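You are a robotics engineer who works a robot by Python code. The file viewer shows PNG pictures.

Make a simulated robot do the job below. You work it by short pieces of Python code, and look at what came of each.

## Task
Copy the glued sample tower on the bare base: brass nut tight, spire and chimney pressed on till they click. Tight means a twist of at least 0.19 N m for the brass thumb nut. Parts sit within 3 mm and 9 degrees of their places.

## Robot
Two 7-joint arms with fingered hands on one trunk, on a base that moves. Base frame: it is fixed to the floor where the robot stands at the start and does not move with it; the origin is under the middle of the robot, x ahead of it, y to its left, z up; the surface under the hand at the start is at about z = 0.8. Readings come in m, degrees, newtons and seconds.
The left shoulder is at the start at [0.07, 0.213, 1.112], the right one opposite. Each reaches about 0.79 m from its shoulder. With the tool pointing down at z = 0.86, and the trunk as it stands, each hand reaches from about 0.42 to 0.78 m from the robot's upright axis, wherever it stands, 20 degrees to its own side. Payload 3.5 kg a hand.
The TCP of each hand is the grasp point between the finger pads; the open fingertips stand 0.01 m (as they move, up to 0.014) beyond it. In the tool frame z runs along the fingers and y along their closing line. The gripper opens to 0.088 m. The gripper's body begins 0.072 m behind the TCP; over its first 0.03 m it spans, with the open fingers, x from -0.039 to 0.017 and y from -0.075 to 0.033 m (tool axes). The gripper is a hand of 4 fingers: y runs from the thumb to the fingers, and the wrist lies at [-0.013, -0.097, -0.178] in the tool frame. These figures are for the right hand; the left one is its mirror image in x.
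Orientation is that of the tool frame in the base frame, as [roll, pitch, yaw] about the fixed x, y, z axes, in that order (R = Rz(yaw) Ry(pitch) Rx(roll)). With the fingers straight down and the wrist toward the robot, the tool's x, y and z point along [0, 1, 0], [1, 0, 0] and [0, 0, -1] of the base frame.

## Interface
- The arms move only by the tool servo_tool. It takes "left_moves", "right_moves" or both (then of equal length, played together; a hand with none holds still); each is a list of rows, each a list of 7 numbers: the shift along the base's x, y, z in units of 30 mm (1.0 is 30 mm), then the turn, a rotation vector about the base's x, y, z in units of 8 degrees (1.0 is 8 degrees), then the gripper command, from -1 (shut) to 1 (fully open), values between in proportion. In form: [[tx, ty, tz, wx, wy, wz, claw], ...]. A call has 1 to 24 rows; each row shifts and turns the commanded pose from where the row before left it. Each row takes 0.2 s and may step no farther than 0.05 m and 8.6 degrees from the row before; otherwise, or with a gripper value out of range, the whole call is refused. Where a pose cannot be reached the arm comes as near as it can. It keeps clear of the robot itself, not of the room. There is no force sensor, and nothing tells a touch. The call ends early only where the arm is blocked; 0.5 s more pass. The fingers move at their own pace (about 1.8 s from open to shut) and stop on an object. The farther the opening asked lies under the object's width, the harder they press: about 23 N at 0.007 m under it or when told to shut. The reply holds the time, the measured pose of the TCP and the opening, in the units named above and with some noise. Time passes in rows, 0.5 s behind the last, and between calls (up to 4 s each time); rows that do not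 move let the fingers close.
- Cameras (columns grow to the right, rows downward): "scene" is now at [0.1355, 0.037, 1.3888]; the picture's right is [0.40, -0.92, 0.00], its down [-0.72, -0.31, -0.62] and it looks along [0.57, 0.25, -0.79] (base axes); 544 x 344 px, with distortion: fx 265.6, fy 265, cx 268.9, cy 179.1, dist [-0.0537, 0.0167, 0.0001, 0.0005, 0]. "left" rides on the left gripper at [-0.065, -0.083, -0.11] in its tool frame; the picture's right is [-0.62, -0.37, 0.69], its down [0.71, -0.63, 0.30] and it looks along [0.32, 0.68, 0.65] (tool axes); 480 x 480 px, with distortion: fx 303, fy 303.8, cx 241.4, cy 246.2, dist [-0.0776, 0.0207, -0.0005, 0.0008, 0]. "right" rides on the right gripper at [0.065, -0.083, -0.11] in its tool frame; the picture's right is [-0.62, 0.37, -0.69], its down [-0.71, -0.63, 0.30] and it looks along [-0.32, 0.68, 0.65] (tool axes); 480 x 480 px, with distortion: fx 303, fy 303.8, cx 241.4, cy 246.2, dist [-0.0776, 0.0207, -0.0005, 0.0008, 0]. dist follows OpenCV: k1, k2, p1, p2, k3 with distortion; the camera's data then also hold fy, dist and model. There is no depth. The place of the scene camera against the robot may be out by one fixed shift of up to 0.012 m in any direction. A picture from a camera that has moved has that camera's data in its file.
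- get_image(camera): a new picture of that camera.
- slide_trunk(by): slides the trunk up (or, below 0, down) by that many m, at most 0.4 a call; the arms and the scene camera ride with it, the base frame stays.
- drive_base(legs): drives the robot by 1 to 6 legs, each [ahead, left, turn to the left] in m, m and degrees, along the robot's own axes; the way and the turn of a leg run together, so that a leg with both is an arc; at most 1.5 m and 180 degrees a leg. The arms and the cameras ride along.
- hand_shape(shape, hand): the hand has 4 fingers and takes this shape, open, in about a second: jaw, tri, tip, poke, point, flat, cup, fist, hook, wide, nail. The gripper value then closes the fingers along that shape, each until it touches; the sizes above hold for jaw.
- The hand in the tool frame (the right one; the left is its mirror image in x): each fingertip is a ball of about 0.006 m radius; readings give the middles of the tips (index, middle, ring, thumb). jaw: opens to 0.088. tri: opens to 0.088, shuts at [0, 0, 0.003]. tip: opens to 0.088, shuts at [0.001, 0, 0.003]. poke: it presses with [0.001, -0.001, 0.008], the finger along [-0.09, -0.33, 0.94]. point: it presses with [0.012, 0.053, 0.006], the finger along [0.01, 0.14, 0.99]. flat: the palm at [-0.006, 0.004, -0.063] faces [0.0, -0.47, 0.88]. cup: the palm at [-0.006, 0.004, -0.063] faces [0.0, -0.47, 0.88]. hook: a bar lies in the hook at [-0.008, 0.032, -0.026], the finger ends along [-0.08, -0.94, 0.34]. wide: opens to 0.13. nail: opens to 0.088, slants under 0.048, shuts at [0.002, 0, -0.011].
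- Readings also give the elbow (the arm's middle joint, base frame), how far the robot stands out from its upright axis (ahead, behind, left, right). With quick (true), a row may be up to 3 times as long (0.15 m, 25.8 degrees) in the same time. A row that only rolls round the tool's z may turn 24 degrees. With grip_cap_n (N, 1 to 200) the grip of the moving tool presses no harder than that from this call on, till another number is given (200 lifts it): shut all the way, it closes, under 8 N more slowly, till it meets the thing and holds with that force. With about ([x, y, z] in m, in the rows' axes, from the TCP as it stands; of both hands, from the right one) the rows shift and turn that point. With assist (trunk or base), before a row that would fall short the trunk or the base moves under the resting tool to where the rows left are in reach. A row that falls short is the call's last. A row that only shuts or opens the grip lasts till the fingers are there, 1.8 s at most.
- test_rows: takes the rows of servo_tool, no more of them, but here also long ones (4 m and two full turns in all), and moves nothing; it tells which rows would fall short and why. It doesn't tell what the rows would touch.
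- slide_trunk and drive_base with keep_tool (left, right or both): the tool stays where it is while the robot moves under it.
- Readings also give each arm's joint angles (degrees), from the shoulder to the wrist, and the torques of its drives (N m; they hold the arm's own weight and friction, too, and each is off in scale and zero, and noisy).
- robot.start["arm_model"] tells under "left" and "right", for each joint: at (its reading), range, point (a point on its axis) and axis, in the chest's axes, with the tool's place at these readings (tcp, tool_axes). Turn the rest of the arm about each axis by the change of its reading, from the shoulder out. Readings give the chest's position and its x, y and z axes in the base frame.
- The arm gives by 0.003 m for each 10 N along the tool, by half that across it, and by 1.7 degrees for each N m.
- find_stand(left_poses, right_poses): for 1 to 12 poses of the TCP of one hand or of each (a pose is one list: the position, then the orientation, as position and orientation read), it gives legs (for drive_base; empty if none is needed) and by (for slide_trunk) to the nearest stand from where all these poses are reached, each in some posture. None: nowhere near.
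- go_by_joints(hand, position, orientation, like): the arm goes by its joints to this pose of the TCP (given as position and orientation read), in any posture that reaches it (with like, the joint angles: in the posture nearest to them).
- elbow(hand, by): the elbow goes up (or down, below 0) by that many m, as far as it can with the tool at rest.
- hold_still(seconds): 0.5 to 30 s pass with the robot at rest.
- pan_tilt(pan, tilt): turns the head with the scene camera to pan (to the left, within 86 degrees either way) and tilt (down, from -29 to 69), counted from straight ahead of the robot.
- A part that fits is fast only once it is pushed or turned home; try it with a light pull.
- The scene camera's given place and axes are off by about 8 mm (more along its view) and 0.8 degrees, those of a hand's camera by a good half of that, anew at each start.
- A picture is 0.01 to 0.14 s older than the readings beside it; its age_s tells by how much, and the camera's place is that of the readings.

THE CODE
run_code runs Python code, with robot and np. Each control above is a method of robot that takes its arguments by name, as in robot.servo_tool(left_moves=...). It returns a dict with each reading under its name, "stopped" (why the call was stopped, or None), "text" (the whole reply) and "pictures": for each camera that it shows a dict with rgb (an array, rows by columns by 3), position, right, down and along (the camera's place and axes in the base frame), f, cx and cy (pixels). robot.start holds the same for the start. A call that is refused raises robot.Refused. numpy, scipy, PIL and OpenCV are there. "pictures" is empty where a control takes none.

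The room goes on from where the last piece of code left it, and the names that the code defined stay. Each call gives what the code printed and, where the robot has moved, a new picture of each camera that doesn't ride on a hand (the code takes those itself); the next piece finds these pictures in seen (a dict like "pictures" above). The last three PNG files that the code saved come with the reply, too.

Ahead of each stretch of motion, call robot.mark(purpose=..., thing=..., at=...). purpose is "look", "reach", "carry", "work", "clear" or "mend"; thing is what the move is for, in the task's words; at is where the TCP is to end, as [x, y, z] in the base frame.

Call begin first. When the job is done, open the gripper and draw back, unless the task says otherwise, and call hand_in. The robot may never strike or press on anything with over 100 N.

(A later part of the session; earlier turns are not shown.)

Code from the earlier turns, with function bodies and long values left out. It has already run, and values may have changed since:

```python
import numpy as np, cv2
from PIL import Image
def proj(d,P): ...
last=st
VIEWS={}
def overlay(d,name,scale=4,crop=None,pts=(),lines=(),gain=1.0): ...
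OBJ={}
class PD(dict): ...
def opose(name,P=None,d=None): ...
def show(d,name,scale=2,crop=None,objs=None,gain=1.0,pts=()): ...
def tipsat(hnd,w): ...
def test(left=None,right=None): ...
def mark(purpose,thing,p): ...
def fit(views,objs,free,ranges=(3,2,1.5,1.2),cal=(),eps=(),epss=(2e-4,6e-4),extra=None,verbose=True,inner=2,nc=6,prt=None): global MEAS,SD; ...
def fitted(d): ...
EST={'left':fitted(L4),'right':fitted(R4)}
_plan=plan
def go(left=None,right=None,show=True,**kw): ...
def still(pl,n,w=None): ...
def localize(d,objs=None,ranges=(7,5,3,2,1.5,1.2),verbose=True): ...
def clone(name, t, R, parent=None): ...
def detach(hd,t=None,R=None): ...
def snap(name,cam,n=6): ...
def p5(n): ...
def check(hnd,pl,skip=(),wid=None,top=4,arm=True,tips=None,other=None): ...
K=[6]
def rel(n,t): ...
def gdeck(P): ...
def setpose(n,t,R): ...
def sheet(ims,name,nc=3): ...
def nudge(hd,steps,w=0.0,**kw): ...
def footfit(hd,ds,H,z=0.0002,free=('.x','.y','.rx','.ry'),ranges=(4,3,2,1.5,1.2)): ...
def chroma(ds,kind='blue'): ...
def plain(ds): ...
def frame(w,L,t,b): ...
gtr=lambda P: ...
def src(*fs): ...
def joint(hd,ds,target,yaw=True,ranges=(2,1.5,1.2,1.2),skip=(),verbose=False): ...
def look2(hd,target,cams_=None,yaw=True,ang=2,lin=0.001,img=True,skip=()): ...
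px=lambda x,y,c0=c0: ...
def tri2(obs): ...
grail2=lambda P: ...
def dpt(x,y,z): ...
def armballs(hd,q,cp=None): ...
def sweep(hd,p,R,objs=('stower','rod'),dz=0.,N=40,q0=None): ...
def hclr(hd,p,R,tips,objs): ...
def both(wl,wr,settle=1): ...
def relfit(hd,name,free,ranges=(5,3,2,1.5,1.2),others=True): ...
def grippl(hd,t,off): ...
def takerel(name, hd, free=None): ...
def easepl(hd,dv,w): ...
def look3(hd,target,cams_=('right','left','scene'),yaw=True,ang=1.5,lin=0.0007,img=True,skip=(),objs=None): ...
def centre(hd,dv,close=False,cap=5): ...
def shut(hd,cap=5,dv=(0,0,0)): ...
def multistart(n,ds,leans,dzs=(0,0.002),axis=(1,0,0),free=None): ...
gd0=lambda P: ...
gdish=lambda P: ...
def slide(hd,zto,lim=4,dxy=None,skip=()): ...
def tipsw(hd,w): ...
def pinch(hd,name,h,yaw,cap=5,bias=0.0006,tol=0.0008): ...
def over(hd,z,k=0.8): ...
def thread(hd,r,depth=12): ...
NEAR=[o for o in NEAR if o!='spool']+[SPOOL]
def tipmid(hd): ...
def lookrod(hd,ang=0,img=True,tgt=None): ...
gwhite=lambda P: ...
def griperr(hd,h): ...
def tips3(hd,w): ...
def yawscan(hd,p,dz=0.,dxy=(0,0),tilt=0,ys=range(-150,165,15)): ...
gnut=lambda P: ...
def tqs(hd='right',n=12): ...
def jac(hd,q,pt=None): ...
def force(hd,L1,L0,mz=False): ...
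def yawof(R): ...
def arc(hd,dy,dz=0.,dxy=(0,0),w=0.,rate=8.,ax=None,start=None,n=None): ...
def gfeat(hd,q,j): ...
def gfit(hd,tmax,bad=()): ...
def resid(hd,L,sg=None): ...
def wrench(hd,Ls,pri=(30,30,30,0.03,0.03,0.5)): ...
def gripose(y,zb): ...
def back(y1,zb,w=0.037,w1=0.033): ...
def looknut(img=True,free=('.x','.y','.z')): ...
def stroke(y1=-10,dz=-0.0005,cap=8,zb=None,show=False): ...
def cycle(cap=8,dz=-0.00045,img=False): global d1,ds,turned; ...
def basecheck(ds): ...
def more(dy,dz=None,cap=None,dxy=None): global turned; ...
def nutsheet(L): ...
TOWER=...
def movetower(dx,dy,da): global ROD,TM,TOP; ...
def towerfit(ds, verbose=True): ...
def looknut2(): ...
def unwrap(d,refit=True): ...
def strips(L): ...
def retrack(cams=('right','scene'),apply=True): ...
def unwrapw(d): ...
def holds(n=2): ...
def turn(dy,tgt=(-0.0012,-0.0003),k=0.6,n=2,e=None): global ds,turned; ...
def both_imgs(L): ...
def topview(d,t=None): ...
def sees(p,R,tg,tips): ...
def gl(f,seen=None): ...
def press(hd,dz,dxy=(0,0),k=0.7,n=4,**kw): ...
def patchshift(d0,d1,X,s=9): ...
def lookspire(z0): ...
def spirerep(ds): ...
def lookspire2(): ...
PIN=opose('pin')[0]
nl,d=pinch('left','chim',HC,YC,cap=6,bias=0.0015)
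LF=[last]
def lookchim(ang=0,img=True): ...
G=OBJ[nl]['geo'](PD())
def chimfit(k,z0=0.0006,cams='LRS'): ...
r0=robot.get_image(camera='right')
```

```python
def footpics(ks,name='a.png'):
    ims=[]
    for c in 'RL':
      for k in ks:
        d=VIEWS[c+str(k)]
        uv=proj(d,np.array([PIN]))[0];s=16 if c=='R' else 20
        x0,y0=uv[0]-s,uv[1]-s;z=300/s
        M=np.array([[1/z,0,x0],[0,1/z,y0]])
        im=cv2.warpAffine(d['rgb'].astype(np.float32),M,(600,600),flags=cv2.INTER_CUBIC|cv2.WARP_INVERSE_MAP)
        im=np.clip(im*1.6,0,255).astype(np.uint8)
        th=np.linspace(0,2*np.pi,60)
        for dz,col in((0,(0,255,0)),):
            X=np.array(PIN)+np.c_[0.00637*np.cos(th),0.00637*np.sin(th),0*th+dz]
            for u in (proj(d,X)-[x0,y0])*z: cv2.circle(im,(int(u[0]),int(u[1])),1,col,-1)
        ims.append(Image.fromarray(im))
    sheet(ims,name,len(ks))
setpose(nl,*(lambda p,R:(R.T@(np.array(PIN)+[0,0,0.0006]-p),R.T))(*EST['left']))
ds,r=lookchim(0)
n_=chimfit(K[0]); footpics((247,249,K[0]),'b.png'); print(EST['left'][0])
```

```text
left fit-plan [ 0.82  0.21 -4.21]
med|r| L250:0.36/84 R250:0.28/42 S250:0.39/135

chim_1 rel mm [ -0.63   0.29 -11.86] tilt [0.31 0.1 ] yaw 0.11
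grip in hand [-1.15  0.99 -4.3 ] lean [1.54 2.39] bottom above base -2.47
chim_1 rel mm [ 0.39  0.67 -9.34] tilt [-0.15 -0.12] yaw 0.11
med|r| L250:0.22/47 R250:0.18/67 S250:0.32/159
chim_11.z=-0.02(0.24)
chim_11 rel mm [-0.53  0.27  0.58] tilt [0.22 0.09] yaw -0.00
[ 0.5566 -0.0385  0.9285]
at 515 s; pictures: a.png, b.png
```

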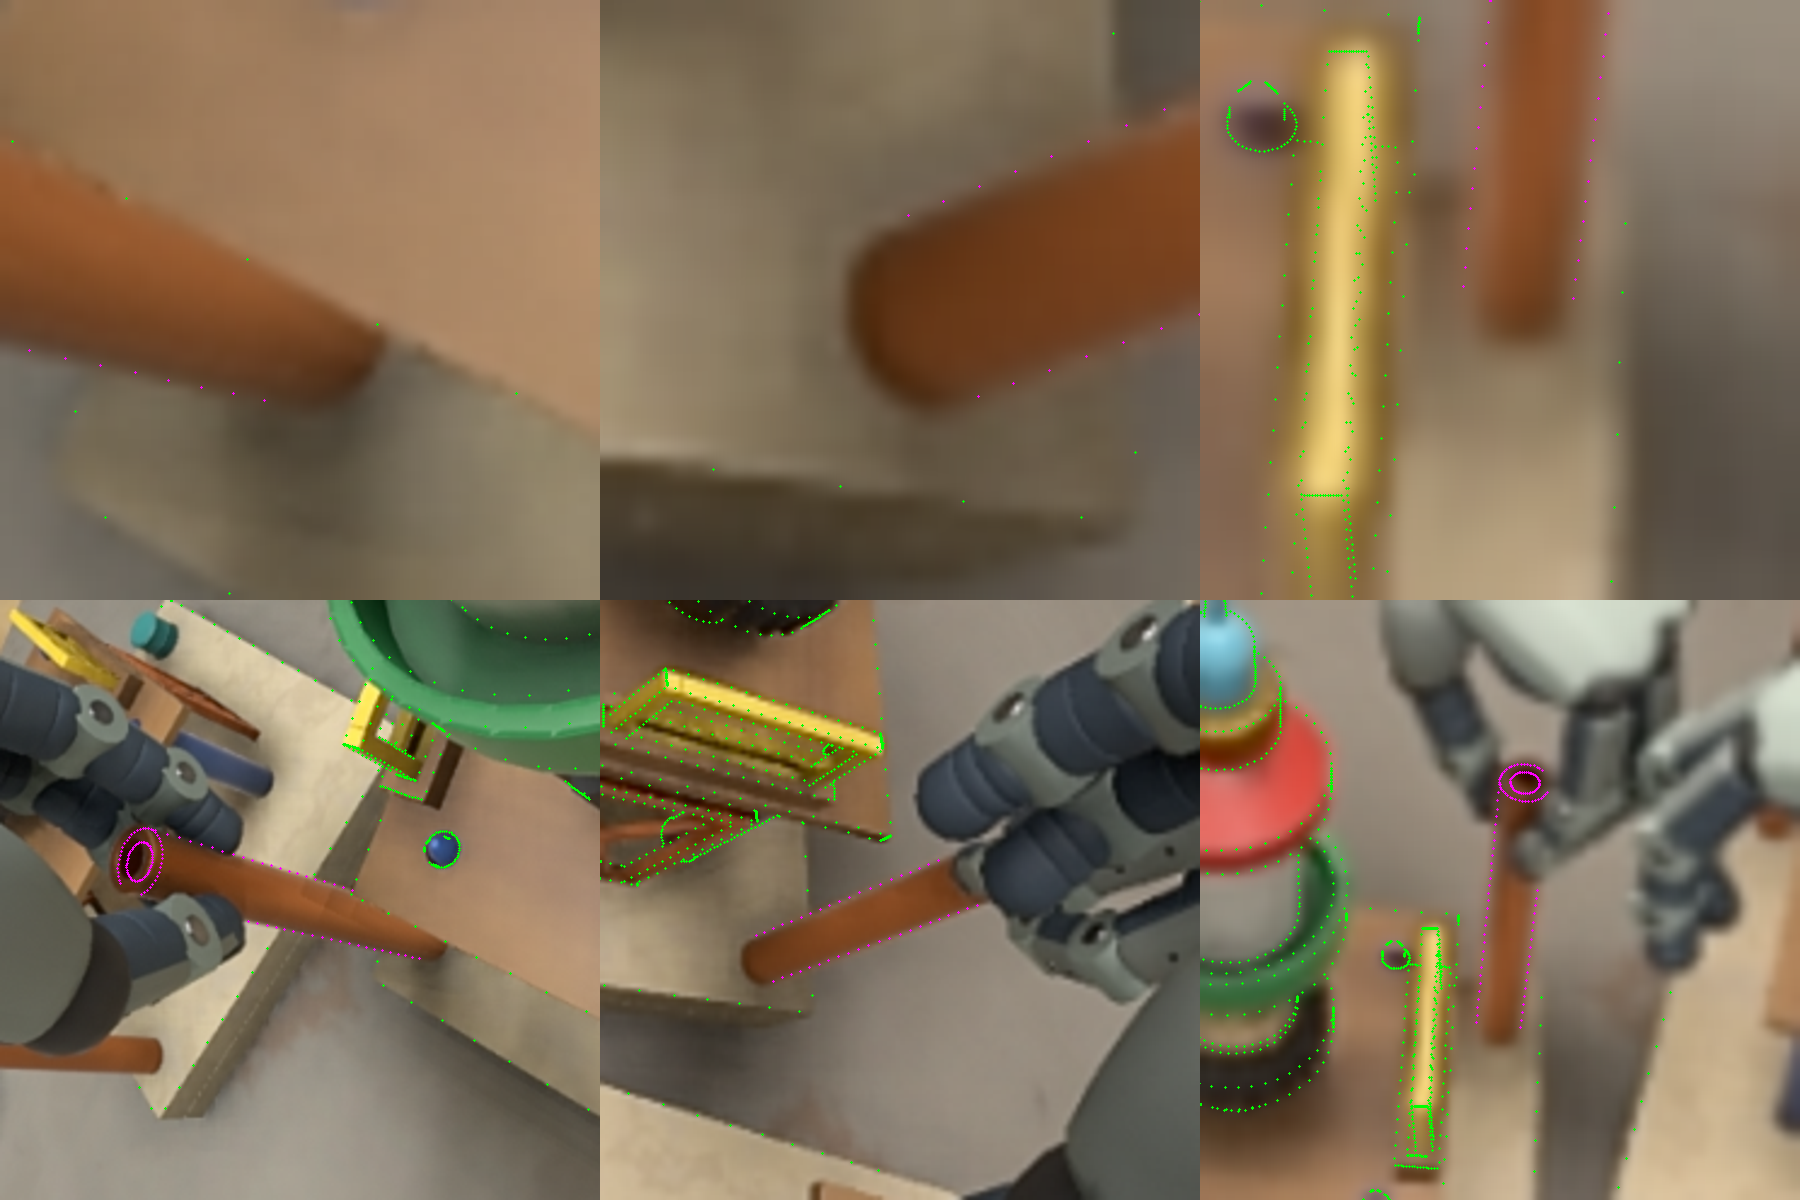

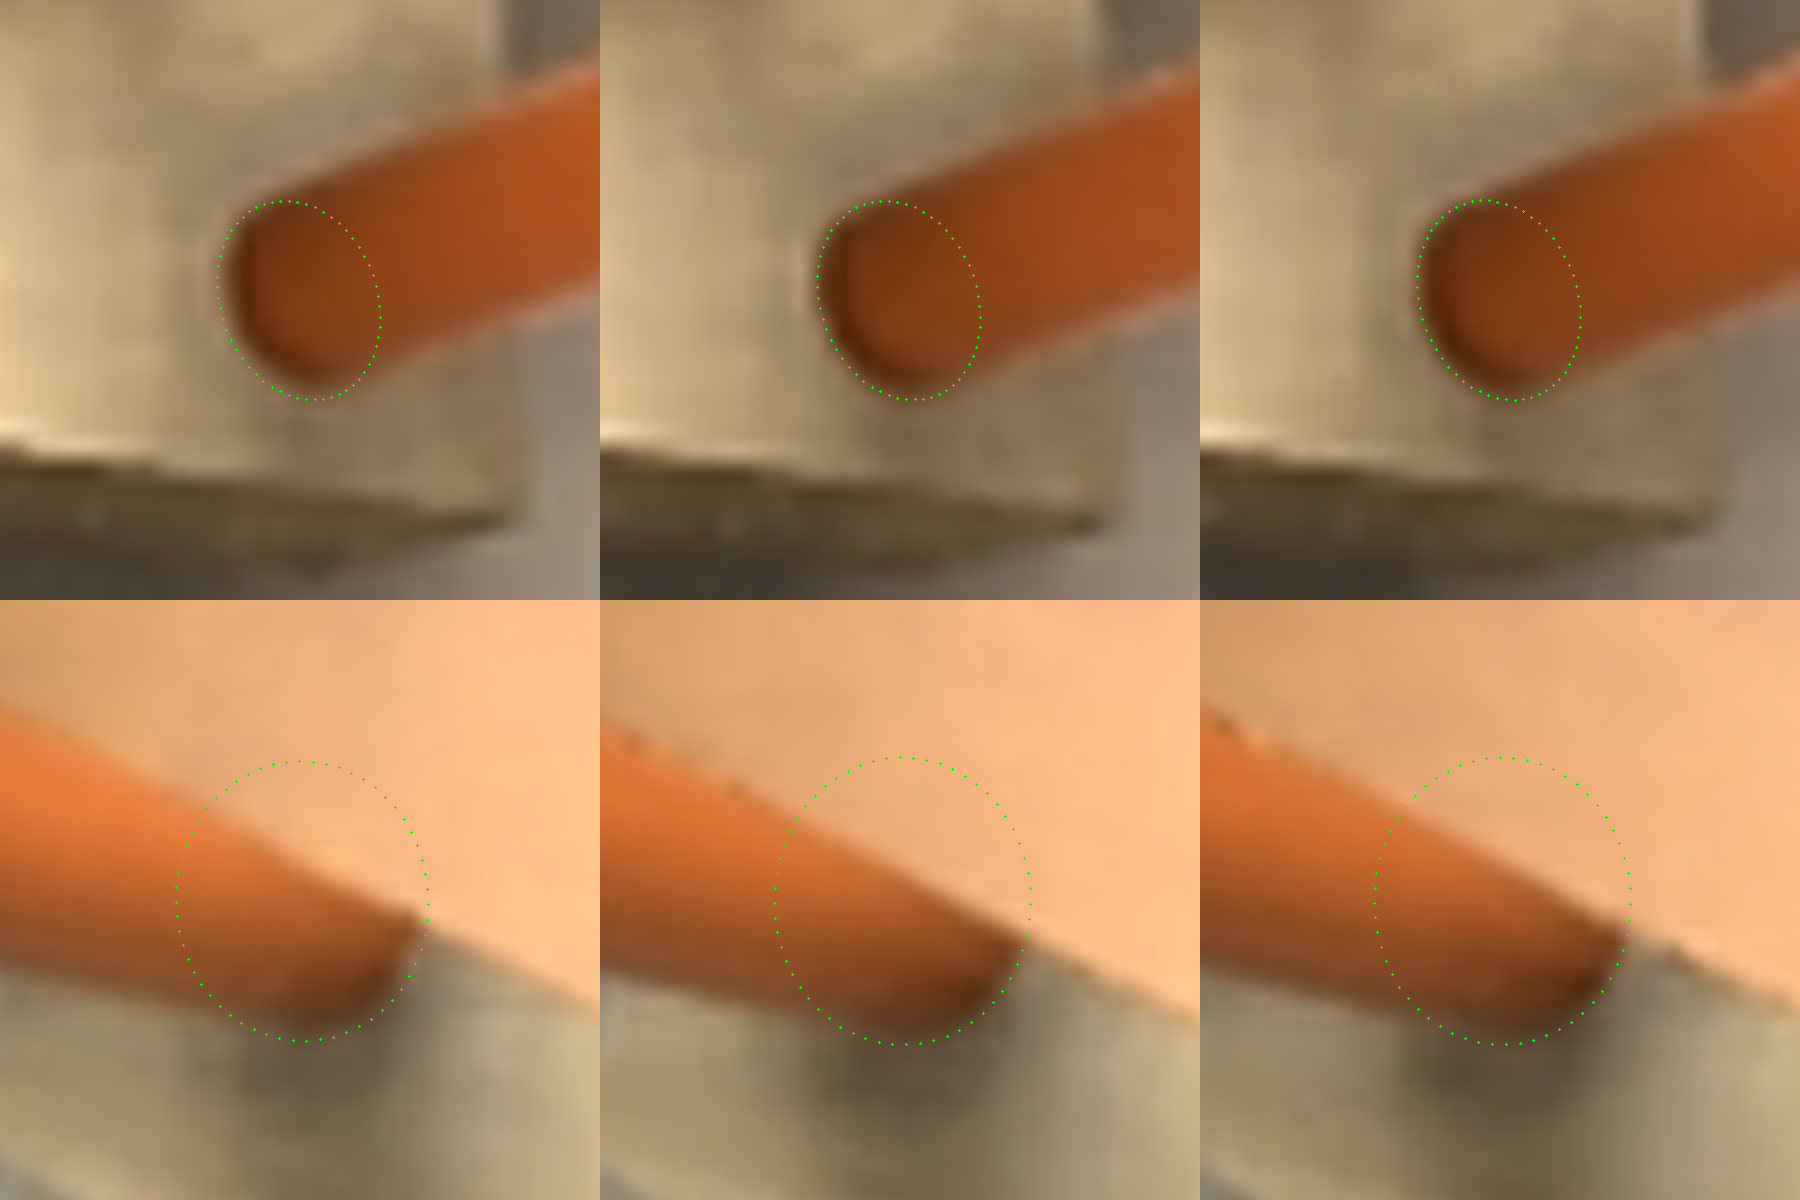

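```python
nudge('left',[(0,0,1.5)]*2)
print(force('left',last,LF), last['left_fingertips'])
ds,r=lookchim(0,img=False)
n_=chimfit(K[0]); footpics((247,249,K[0]),'b.png'); print(EST['left'][0])
```

```text
t 515.8 left at [ 0.5566 -0.0399  0.93  ] err mm [ 0.   -1.37 -1.48] deg [ 0.36 -0.04  0.06] w 0.0047 q [112.9, -0.6, 32.1, 58.4, -22.9, -65.6, -83.8]
(array([ 1.6162, -0.2877, -1.5617]), array([0.2909, 0.3759, 0.6004])) [[-0.0098, 0.0077, 0.0029], [0.008, 0.0051, 0.0014], [0.0209, -0.0029, -0.0547], [0.0019, -0.0092, 0.0022]]
left fit-plan [-0.41  0.2  -2.25]
med|r| L251:0.35/89 R251:0.24/42 S251:0.43/135

chim_1 rel mm [ -0.57   0.69 -11.79] tilt [ 0.15 -0.32] yaw 0.07
grip in hand [-0.74  1.32 -3.59] lean [1.49 2.75] bottom above base -2.40
chim_1 rel mm [ 0.33  0.69 -9.42] tilt [-0.2  -0.19] yaw 0.07
med|r| L251:0.19/46 R251:0.22/67 S251:0.36/160
chim_12.z=-0.14(0.20)
chim_12 rel mm [-0.5   0.28  0.46] tilt [0.13 0.06] yaw -0.00
[ 0.5562 -0.0383  0.9292]
at 516 s; pictures: scene, b.png
```

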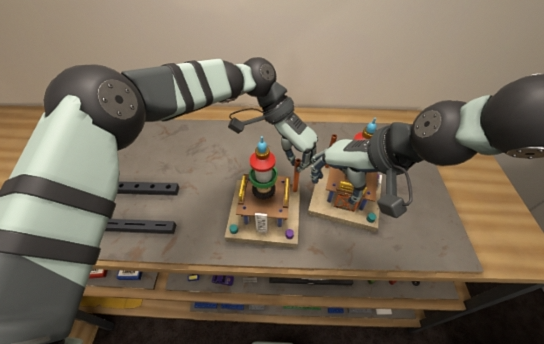

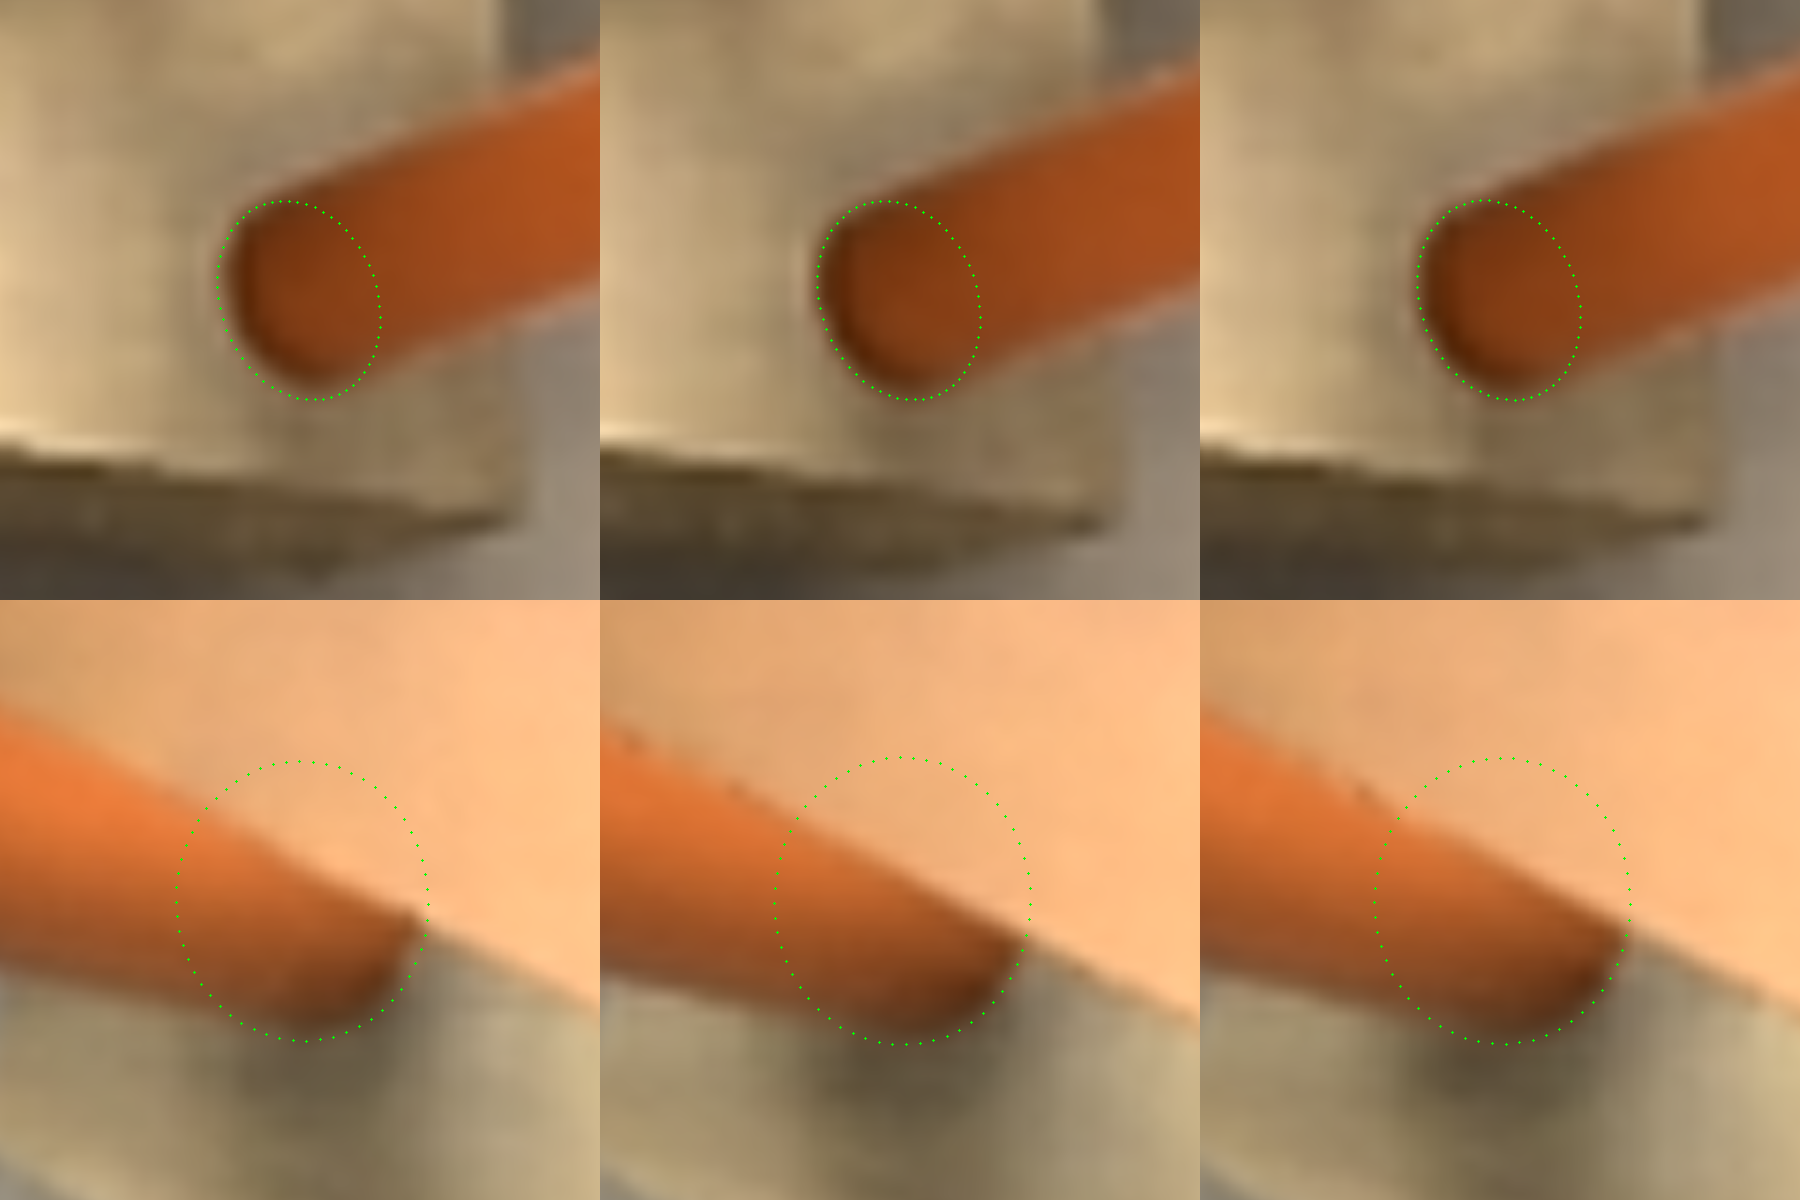

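```python
print(tipsat('left',0.0)); print(tipsat('left',0.028)); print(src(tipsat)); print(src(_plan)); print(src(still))
pL,RL=EST['left']
tC,RC=opose(n_); print(tC,np.degrees(RC[:2,2]))
print('tube in tool frame at tip level',np.round(RL.T@(tC+RC@[0,0,0.09]-pL)*1e3,2))
```

```text
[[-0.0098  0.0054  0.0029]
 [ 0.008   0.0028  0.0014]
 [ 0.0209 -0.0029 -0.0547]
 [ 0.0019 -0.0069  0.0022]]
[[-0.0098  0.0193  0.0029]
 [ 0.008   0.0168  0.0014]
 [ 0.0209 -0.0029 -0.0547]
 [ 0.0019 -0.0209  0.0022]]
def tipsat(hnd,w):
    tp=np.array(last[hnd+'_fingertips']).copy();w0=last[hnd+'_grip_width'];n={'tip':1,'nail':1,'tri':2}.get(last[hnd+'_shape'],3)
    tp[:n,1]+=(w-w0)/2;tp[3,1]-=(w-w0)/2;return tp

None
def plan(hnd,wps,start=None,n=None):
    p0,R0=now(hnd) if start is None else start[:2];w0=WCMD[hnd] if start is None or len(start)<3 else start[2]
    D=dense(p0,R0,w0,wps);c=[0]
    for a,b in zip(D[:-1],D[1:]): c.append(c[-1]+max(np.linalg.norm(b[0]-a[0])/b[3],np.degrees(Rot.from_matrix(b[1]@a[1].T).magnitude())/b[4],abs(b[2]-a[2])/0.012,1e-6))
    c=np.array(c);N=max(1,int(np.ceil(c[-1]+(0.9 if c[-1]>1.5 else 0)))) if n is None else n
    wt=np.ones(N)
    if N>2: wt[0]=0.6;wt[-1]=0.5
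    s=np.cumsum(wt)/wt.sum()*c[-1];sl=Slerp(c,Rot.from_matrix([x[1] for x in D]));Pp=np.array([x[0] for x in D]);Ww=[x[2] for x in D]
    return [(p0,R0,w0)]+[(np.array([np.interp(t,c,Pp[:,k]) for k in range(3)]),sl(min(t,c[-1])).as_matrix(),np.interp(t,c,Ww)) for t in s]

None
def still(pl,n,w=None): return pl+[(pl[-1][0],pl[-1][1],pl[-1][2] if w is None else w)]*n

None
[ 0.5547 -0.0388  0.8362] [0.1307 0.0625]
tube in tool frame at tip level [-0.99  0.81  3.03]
at 516 s; pictures: none, as the robot has not moved
```

```python
CHIM=detach('left',np.array(PIN)+[-0.0004,0.0003,0.0004],np.eye(3))
pL,RL=EST['left']
p1=np.array([pL[0],pL[1],0.9605])
pl=[(pL,RL,0.0),(pL,RL,0.014),(pL+[0,0,0.001],RL,0.026),(pL+[0,0,0.008],RL,0.028),(pL+[0,0,0.019],RL,0.028),(p1-[0,0,0.002],RL,0.026),(p1,RL,0.016),(p1,RL,0.005),(p1,RL,0.0),(p1,RL,0.0)]
check('left',pl,skip=(CHIM,),top=5)
check('left',pl[2:],top=3)
print(test(pl,None))
```

```text
left rows 9 margin 23 err 0.0000 [('ra2_2', 27.3, 0, 21), ('deck_10', 27.6, 0, 10), ('cone_4', 34.0, 0, 67), ('nut_2', 35.0, 0, 67), ('p1_2', 37.2, 0, 10)]
left rows 7 margin 23 err 0.0000 [('chim_13', 5.8, 0, 32), ('ra2_2', 31.0, 0, 21), ('deck_10', 31.8, 0, 10)]
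left every row is in reach
left fingertips at the last pose, as now bent (base frame): [[0.518, 0.17, 0.959], [0.535, 0.17, 0.96], [0.548, 0.179, 1.017], [0.531, 0.185, 0.96]]
None
at 516 s; pictures: scene
```

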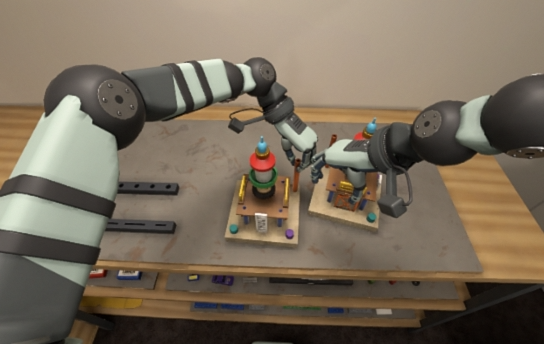

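```python
pl=[(pL,RL,0.0),(pL-[0,0,0.0006],RL,0.018),(pL-[0,0,0.0006],RL,0.028),(pL+[0,0,0.001],RL,0.028),(pL+[0,0,0.009],RL,0.028),(pL+[0,0,0.020],RL,0.028),(p1-[0,0,0.002],RL,0.026),(p1,RL,0.016),(p1,RL,0.005),(p1,RL,0.0),(p1,RL,0.0)]
mark('reach','chimney',p1)
go(left=pl,grip_cap_n=20)
print(force('left',last,LF), last['left_fingertips'])
def lookc():
    K[0]+=1;ds=[snap(c[0].upper()+str(K[0]),c,5) for c in('left','right','scene')]
    localize(ds[0],['base','deck_10','sbase','ra2_2'],(6,4,3,2,1.5,1.2),False);e=fitted(ds[0]);print('left fit-plan',np.round((e[0]-EST['left'][0])*1e3,2));EST['left']=e
    for d in ds[1:]: localize(d,[o for o in NEAR+['rack3'] if o in d['objs'] and o!=CHIM],(5,3,2,1.5,1.2),False)
    EST['right']=fitted(ds[1])
    for d in ds:
        for hd in EST: d['tool'][hd]=EST[hd]
        d.pop('mask',None);d.pop('maskh',None)
    sv=[d['objs'] for d in ds]
    for d in ds: d['objs']=[o for o in d['objs'] if o not in('base','mat')]
    fit(ds,[CHIM],p5(CHIM),ranges=(3,2,1.5,1.2,1.2),prt=[CHIM+'.z']);rel(CHIM,np.array(PIN))
    for d,s in zip(ds,sv): d['objs']=s
    t,R=opose(CHIM);top=t+R@[0,0,0.10955];p,Rl=EST['left'];print('top in tool',np.round(Rl.T@(top-p)*1e3,2))
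    ims=[]
    for c,rad in((top,0.03),(t+[0,0,0.06],0.075)):
        for d in ds:
            uv=proj(d,c[None])[0];s=int(np.clip(rad*290/np.linalg.norm(c-d['p']),14,130))
            ims.append(show(d,None,300/s,(int(uv[0])-s,int(uv[1])-s,int(uv[0])+s,int(uv[1])+s),gain=1.25).resize((600,600)))
    sheet(ims,'a.png',3);return ds
ds=lookc()
```

```text
t 520.6 left at [ 0.5546 -0.0395  0.9632] err mm [-1.6  -1.23  2.69] deg [ 0.23 -0.12  0.02] w 0.0 q [115.9, 0.4, 34.0, 58.6, -22.9, -68.3, -81.6]
(array([ 0.0365, -0.0191,  0.2169]), array([0.2999, 0.3783, 0.5998])) [[-0.0071, -0.0007, 0.0027], [0.0068, -0.0062, -0.0008], [0.021, -0.0059, -0.0488], [-0.001, 0.0061, -0.0019]]
left fit-plan [-1.15 -0.74  2.74]
med|r| L252:0.30/104 R252:0.17/70 S252:0.30/136
chim_13.z=0.45(0.18)
chim_13 rel mm [-0.81 -0.16  0.85] tilt [0.21 0.36] yaw -0.00
top in tool [-0.69 -0.95 17.06]
at 521 s; pictures: scene, a.png
```

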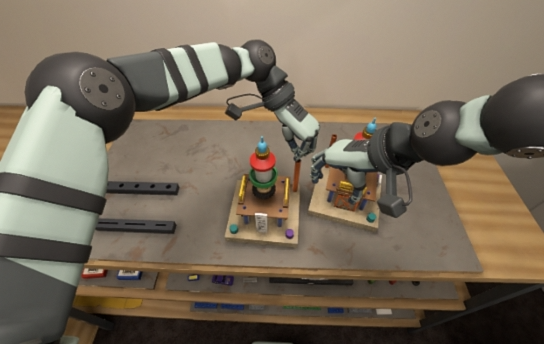

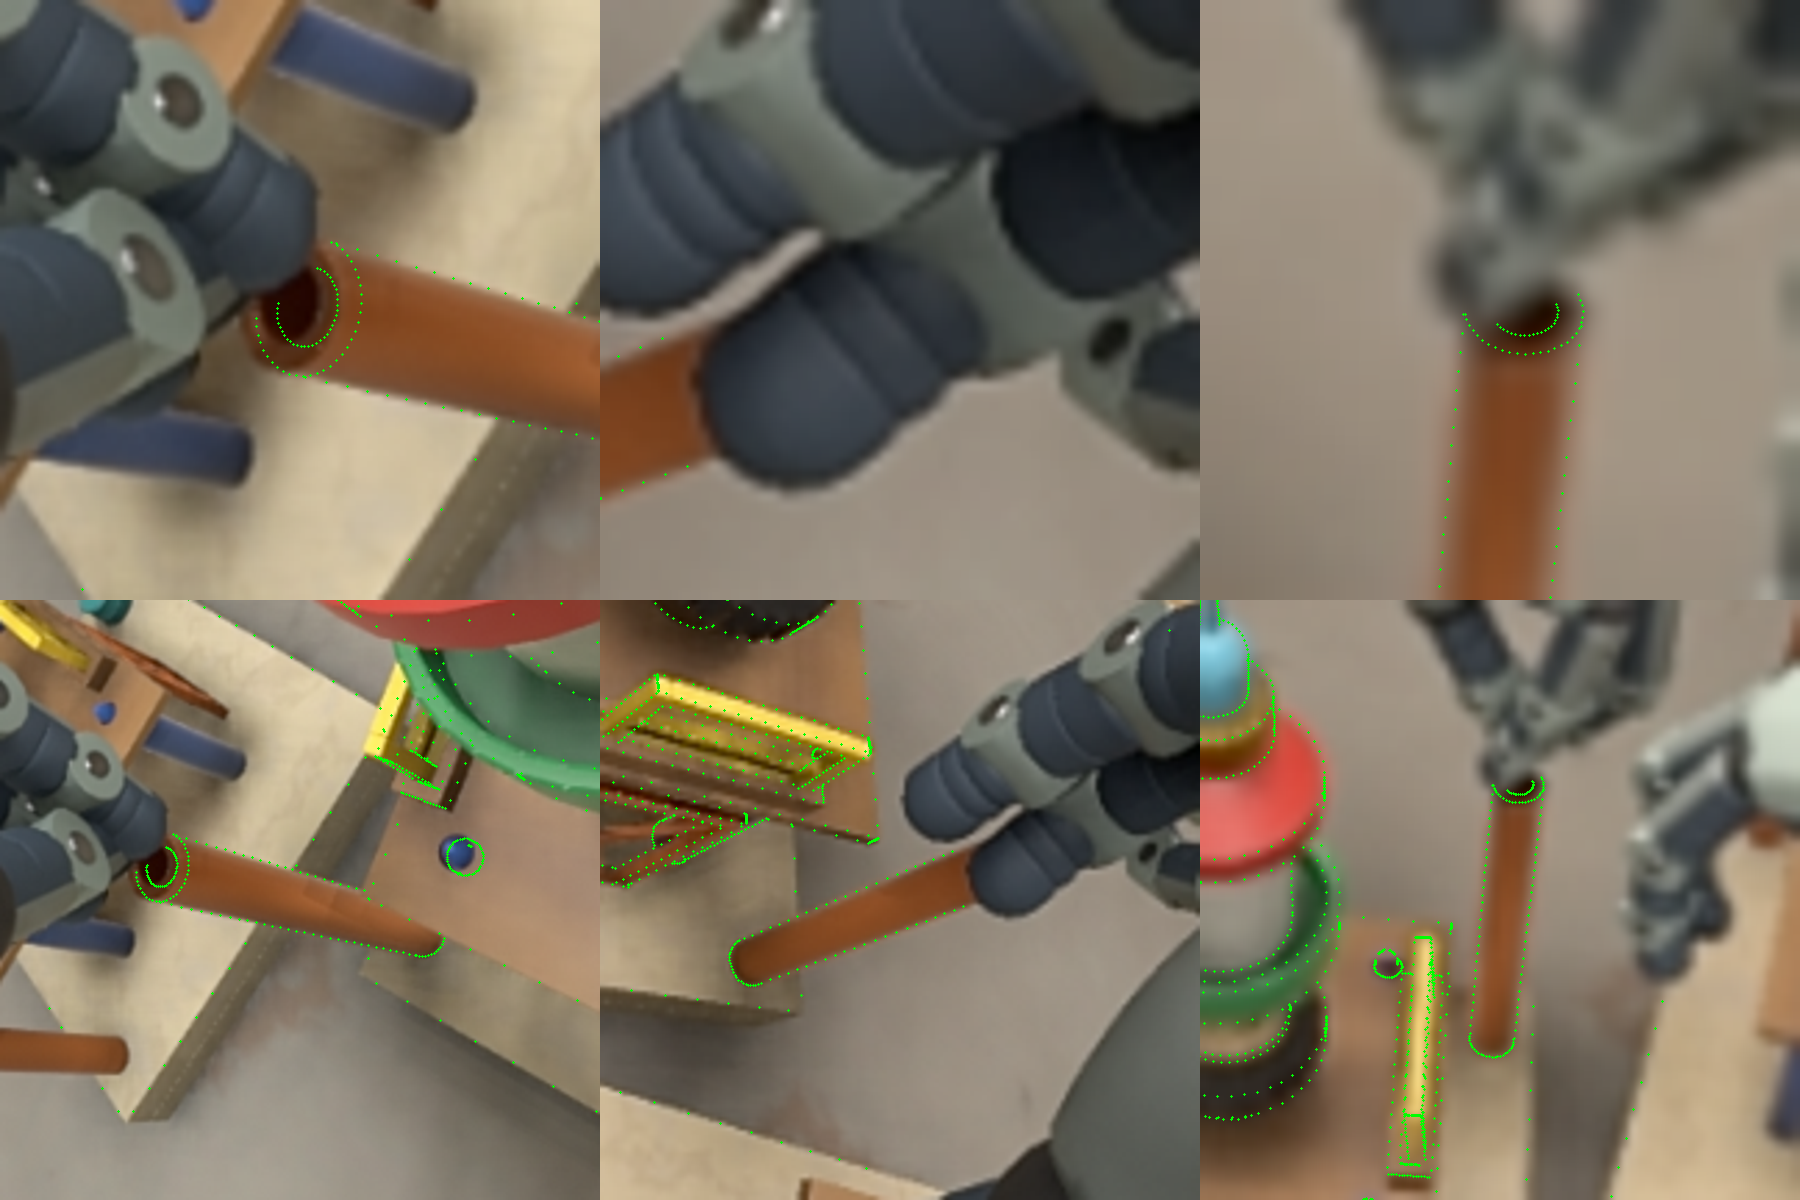

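```python
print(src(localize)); print(NEAR, TOWER)
d=ds[0]
setpose(CHIM,np.array(PIN)+[-0.0005,0.0003,0.0005],np.eye(3))
print('eps',np.round(d['eps']*1e3,2))
overlay([d],'a.png') if False else None
im=show(d,None,3.5,(0,0,480,480),gain=1.2); im.save('a.png')
```

```text
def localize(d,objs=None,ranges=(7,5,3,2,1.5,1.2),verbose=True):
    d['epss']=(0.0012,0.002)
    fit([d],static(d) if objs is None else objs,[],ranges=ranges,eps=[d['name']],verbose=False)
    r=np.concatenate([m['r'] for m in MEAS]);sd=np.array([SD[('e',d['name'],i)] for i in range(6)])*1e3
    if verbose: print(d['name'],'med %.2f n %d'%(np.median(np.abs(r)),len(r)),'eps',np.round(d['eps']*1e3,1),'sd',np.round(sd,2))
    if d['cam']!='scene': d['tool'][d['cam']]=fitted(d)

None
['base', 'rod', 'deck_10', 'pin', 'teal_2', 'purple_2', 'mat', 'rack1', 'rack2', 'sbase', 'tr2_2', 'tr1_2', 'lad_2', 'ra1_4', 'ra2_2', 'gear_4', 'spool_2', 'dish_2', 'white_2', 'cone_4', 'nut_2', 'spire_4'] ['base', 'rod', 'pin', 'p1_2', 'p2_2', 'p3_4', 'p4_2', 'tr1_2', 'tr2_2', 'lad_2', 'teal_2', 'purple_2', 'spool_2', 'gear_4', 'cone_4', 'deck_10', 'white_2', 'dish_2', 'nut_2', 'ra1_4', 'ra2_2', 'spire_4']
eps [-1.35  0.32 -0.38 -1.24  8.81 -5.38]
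at 521 s; pictures: a.png
```

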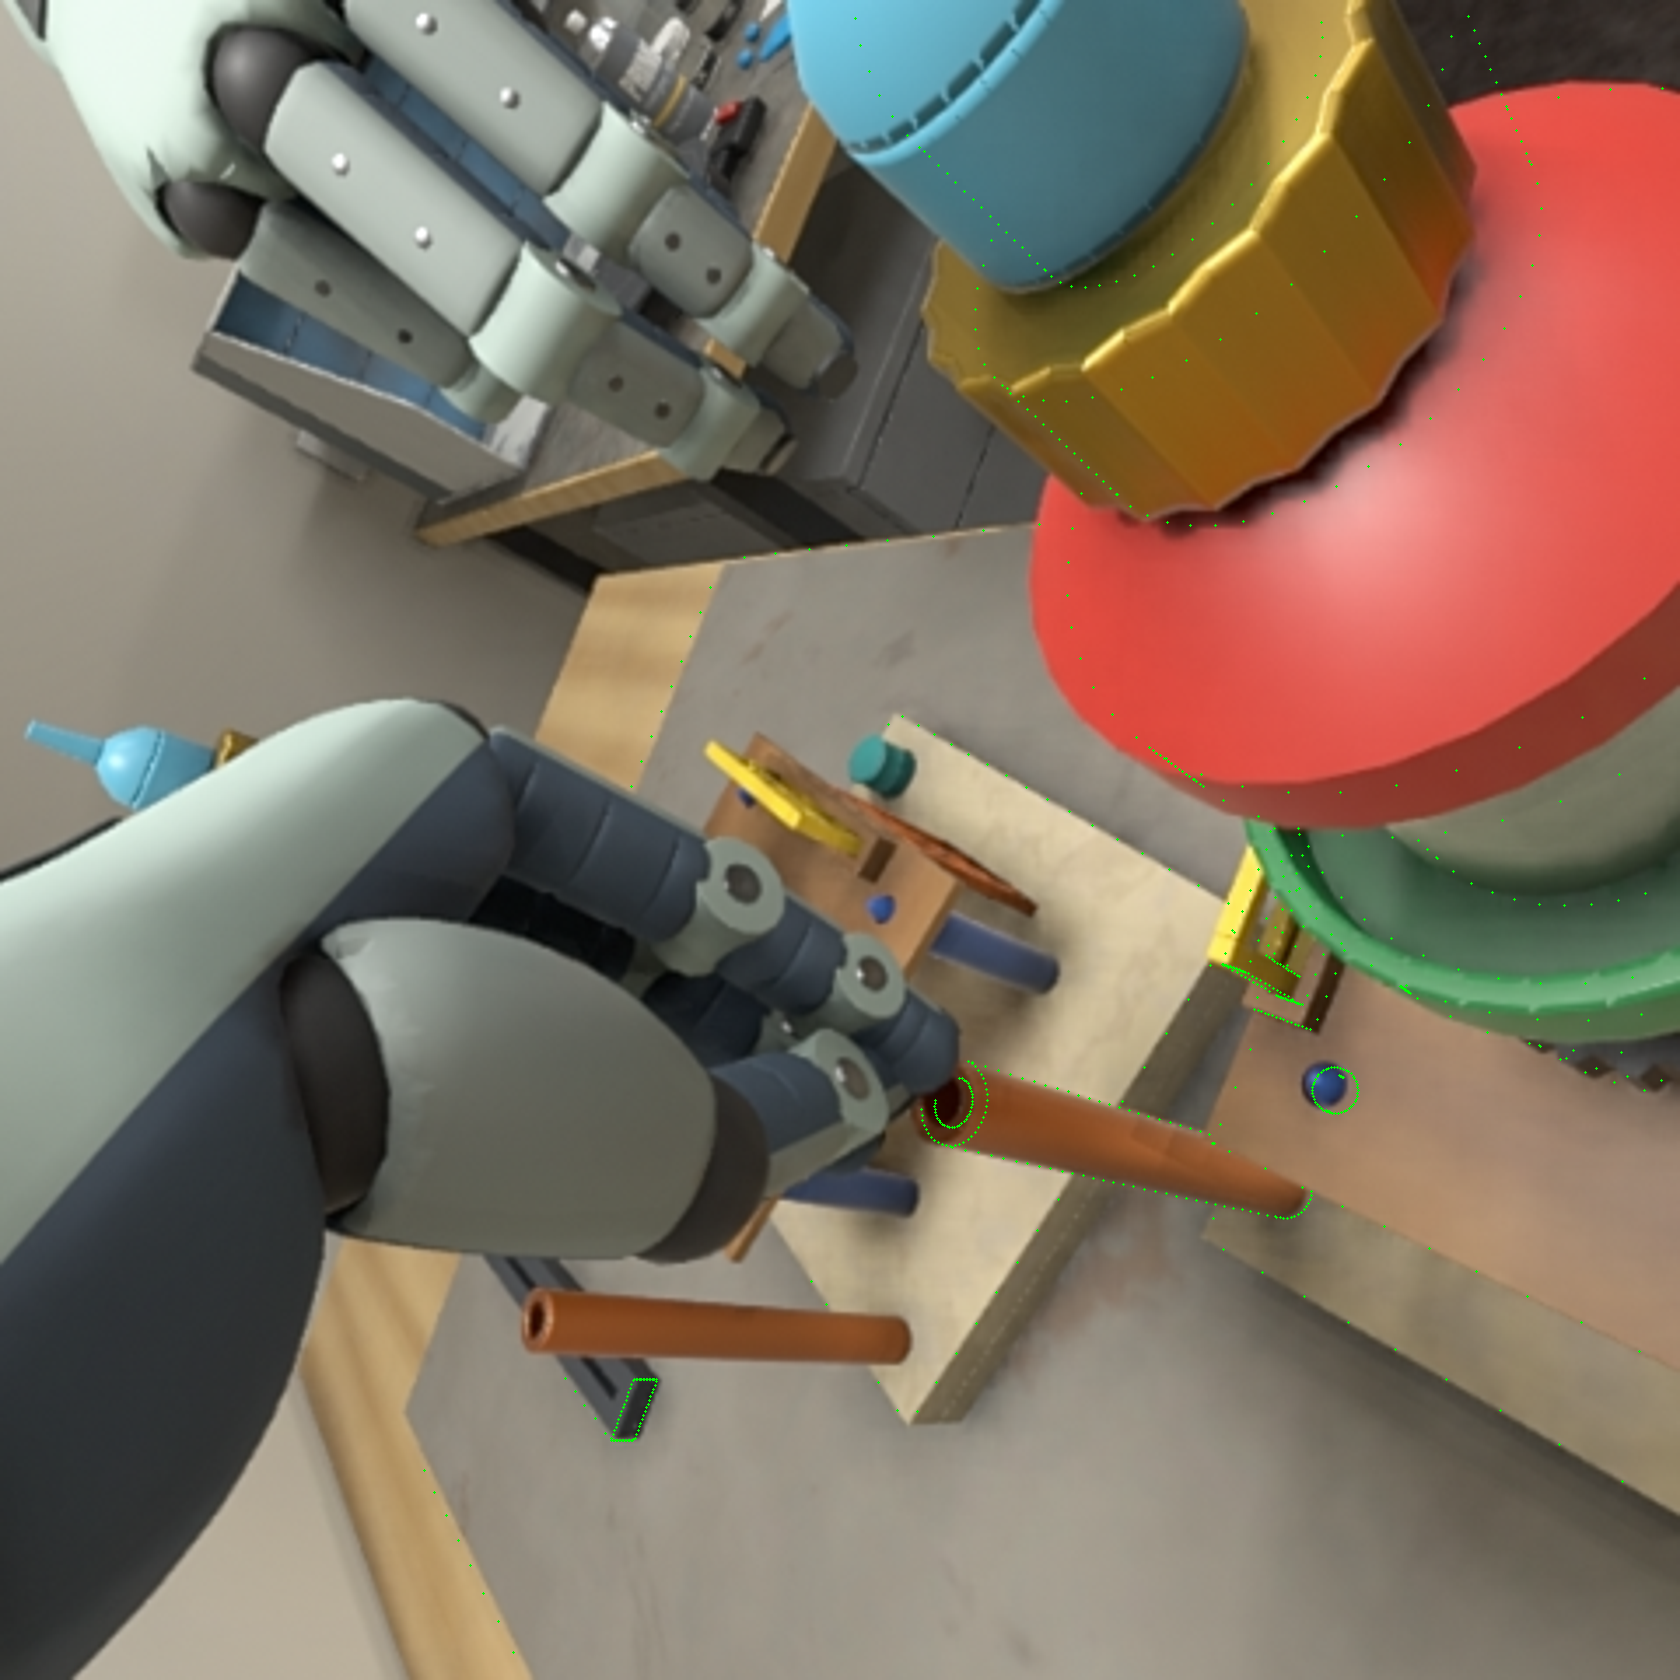

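```python
d=ds[0]
LO=['base','deck_10','sbase','ra2_2','cone_4','dish_2','white_2','mat',CHIM,'rack3']
LO=[o for o in LO if o in d['objs']]
localize(d,LO,(10,8,6,4,3,2,1.5,1.2),True);e=fitted(d);print(np.round((e[0]-EST['left'][0])*1e3,2),e[0]);EST['left']=e
for x in ds: x['tool']['left']=e
sv=[x['objs'] for x in ds]
for x in ds: x['objs']=[o for o in x['objs'] if o not in('base','mat')]
fit(ds,[CHIM],p5(CHIM),ranges=(3,2,1.5,1.2,1.2),prt=[CHIM+'.z']);rel(CHIM,np.array(PIN))
for x,s in zip(ds,sv): x['objs']=s
t,R=opose(CHIM);top=t+R@[0,0,0.10955];p,Rl=EST['left'];print('top in tool',np.round(Rl.T@(top-p)*1e3,2))
im=show(d,None,6,(190,170,480,420),gain=1.2); im.save('a.png')
```

```text
L252 med 0.29 n 540 eps [ 1.9  0.9 -1.2  0.3  0.1 -0.2] sd [0.04 0.03 0.05 0.21 0.29 0.44]
[-0.3   1.77 -0.99] [ 0.5548 -0.0373  0.9623]
med|r| L252:0.18/125 R252:0.18/71 S252:0.32/135
chim_13.z=-0.09(0.15)
chim_13 rel mm [-0.51  0.25  0.41] tilt [ 0.15 -0.01] yaw 0.00
top in tool [ 0.64  0.52 16.6 ]
at 521 s; pictures: a.png
```

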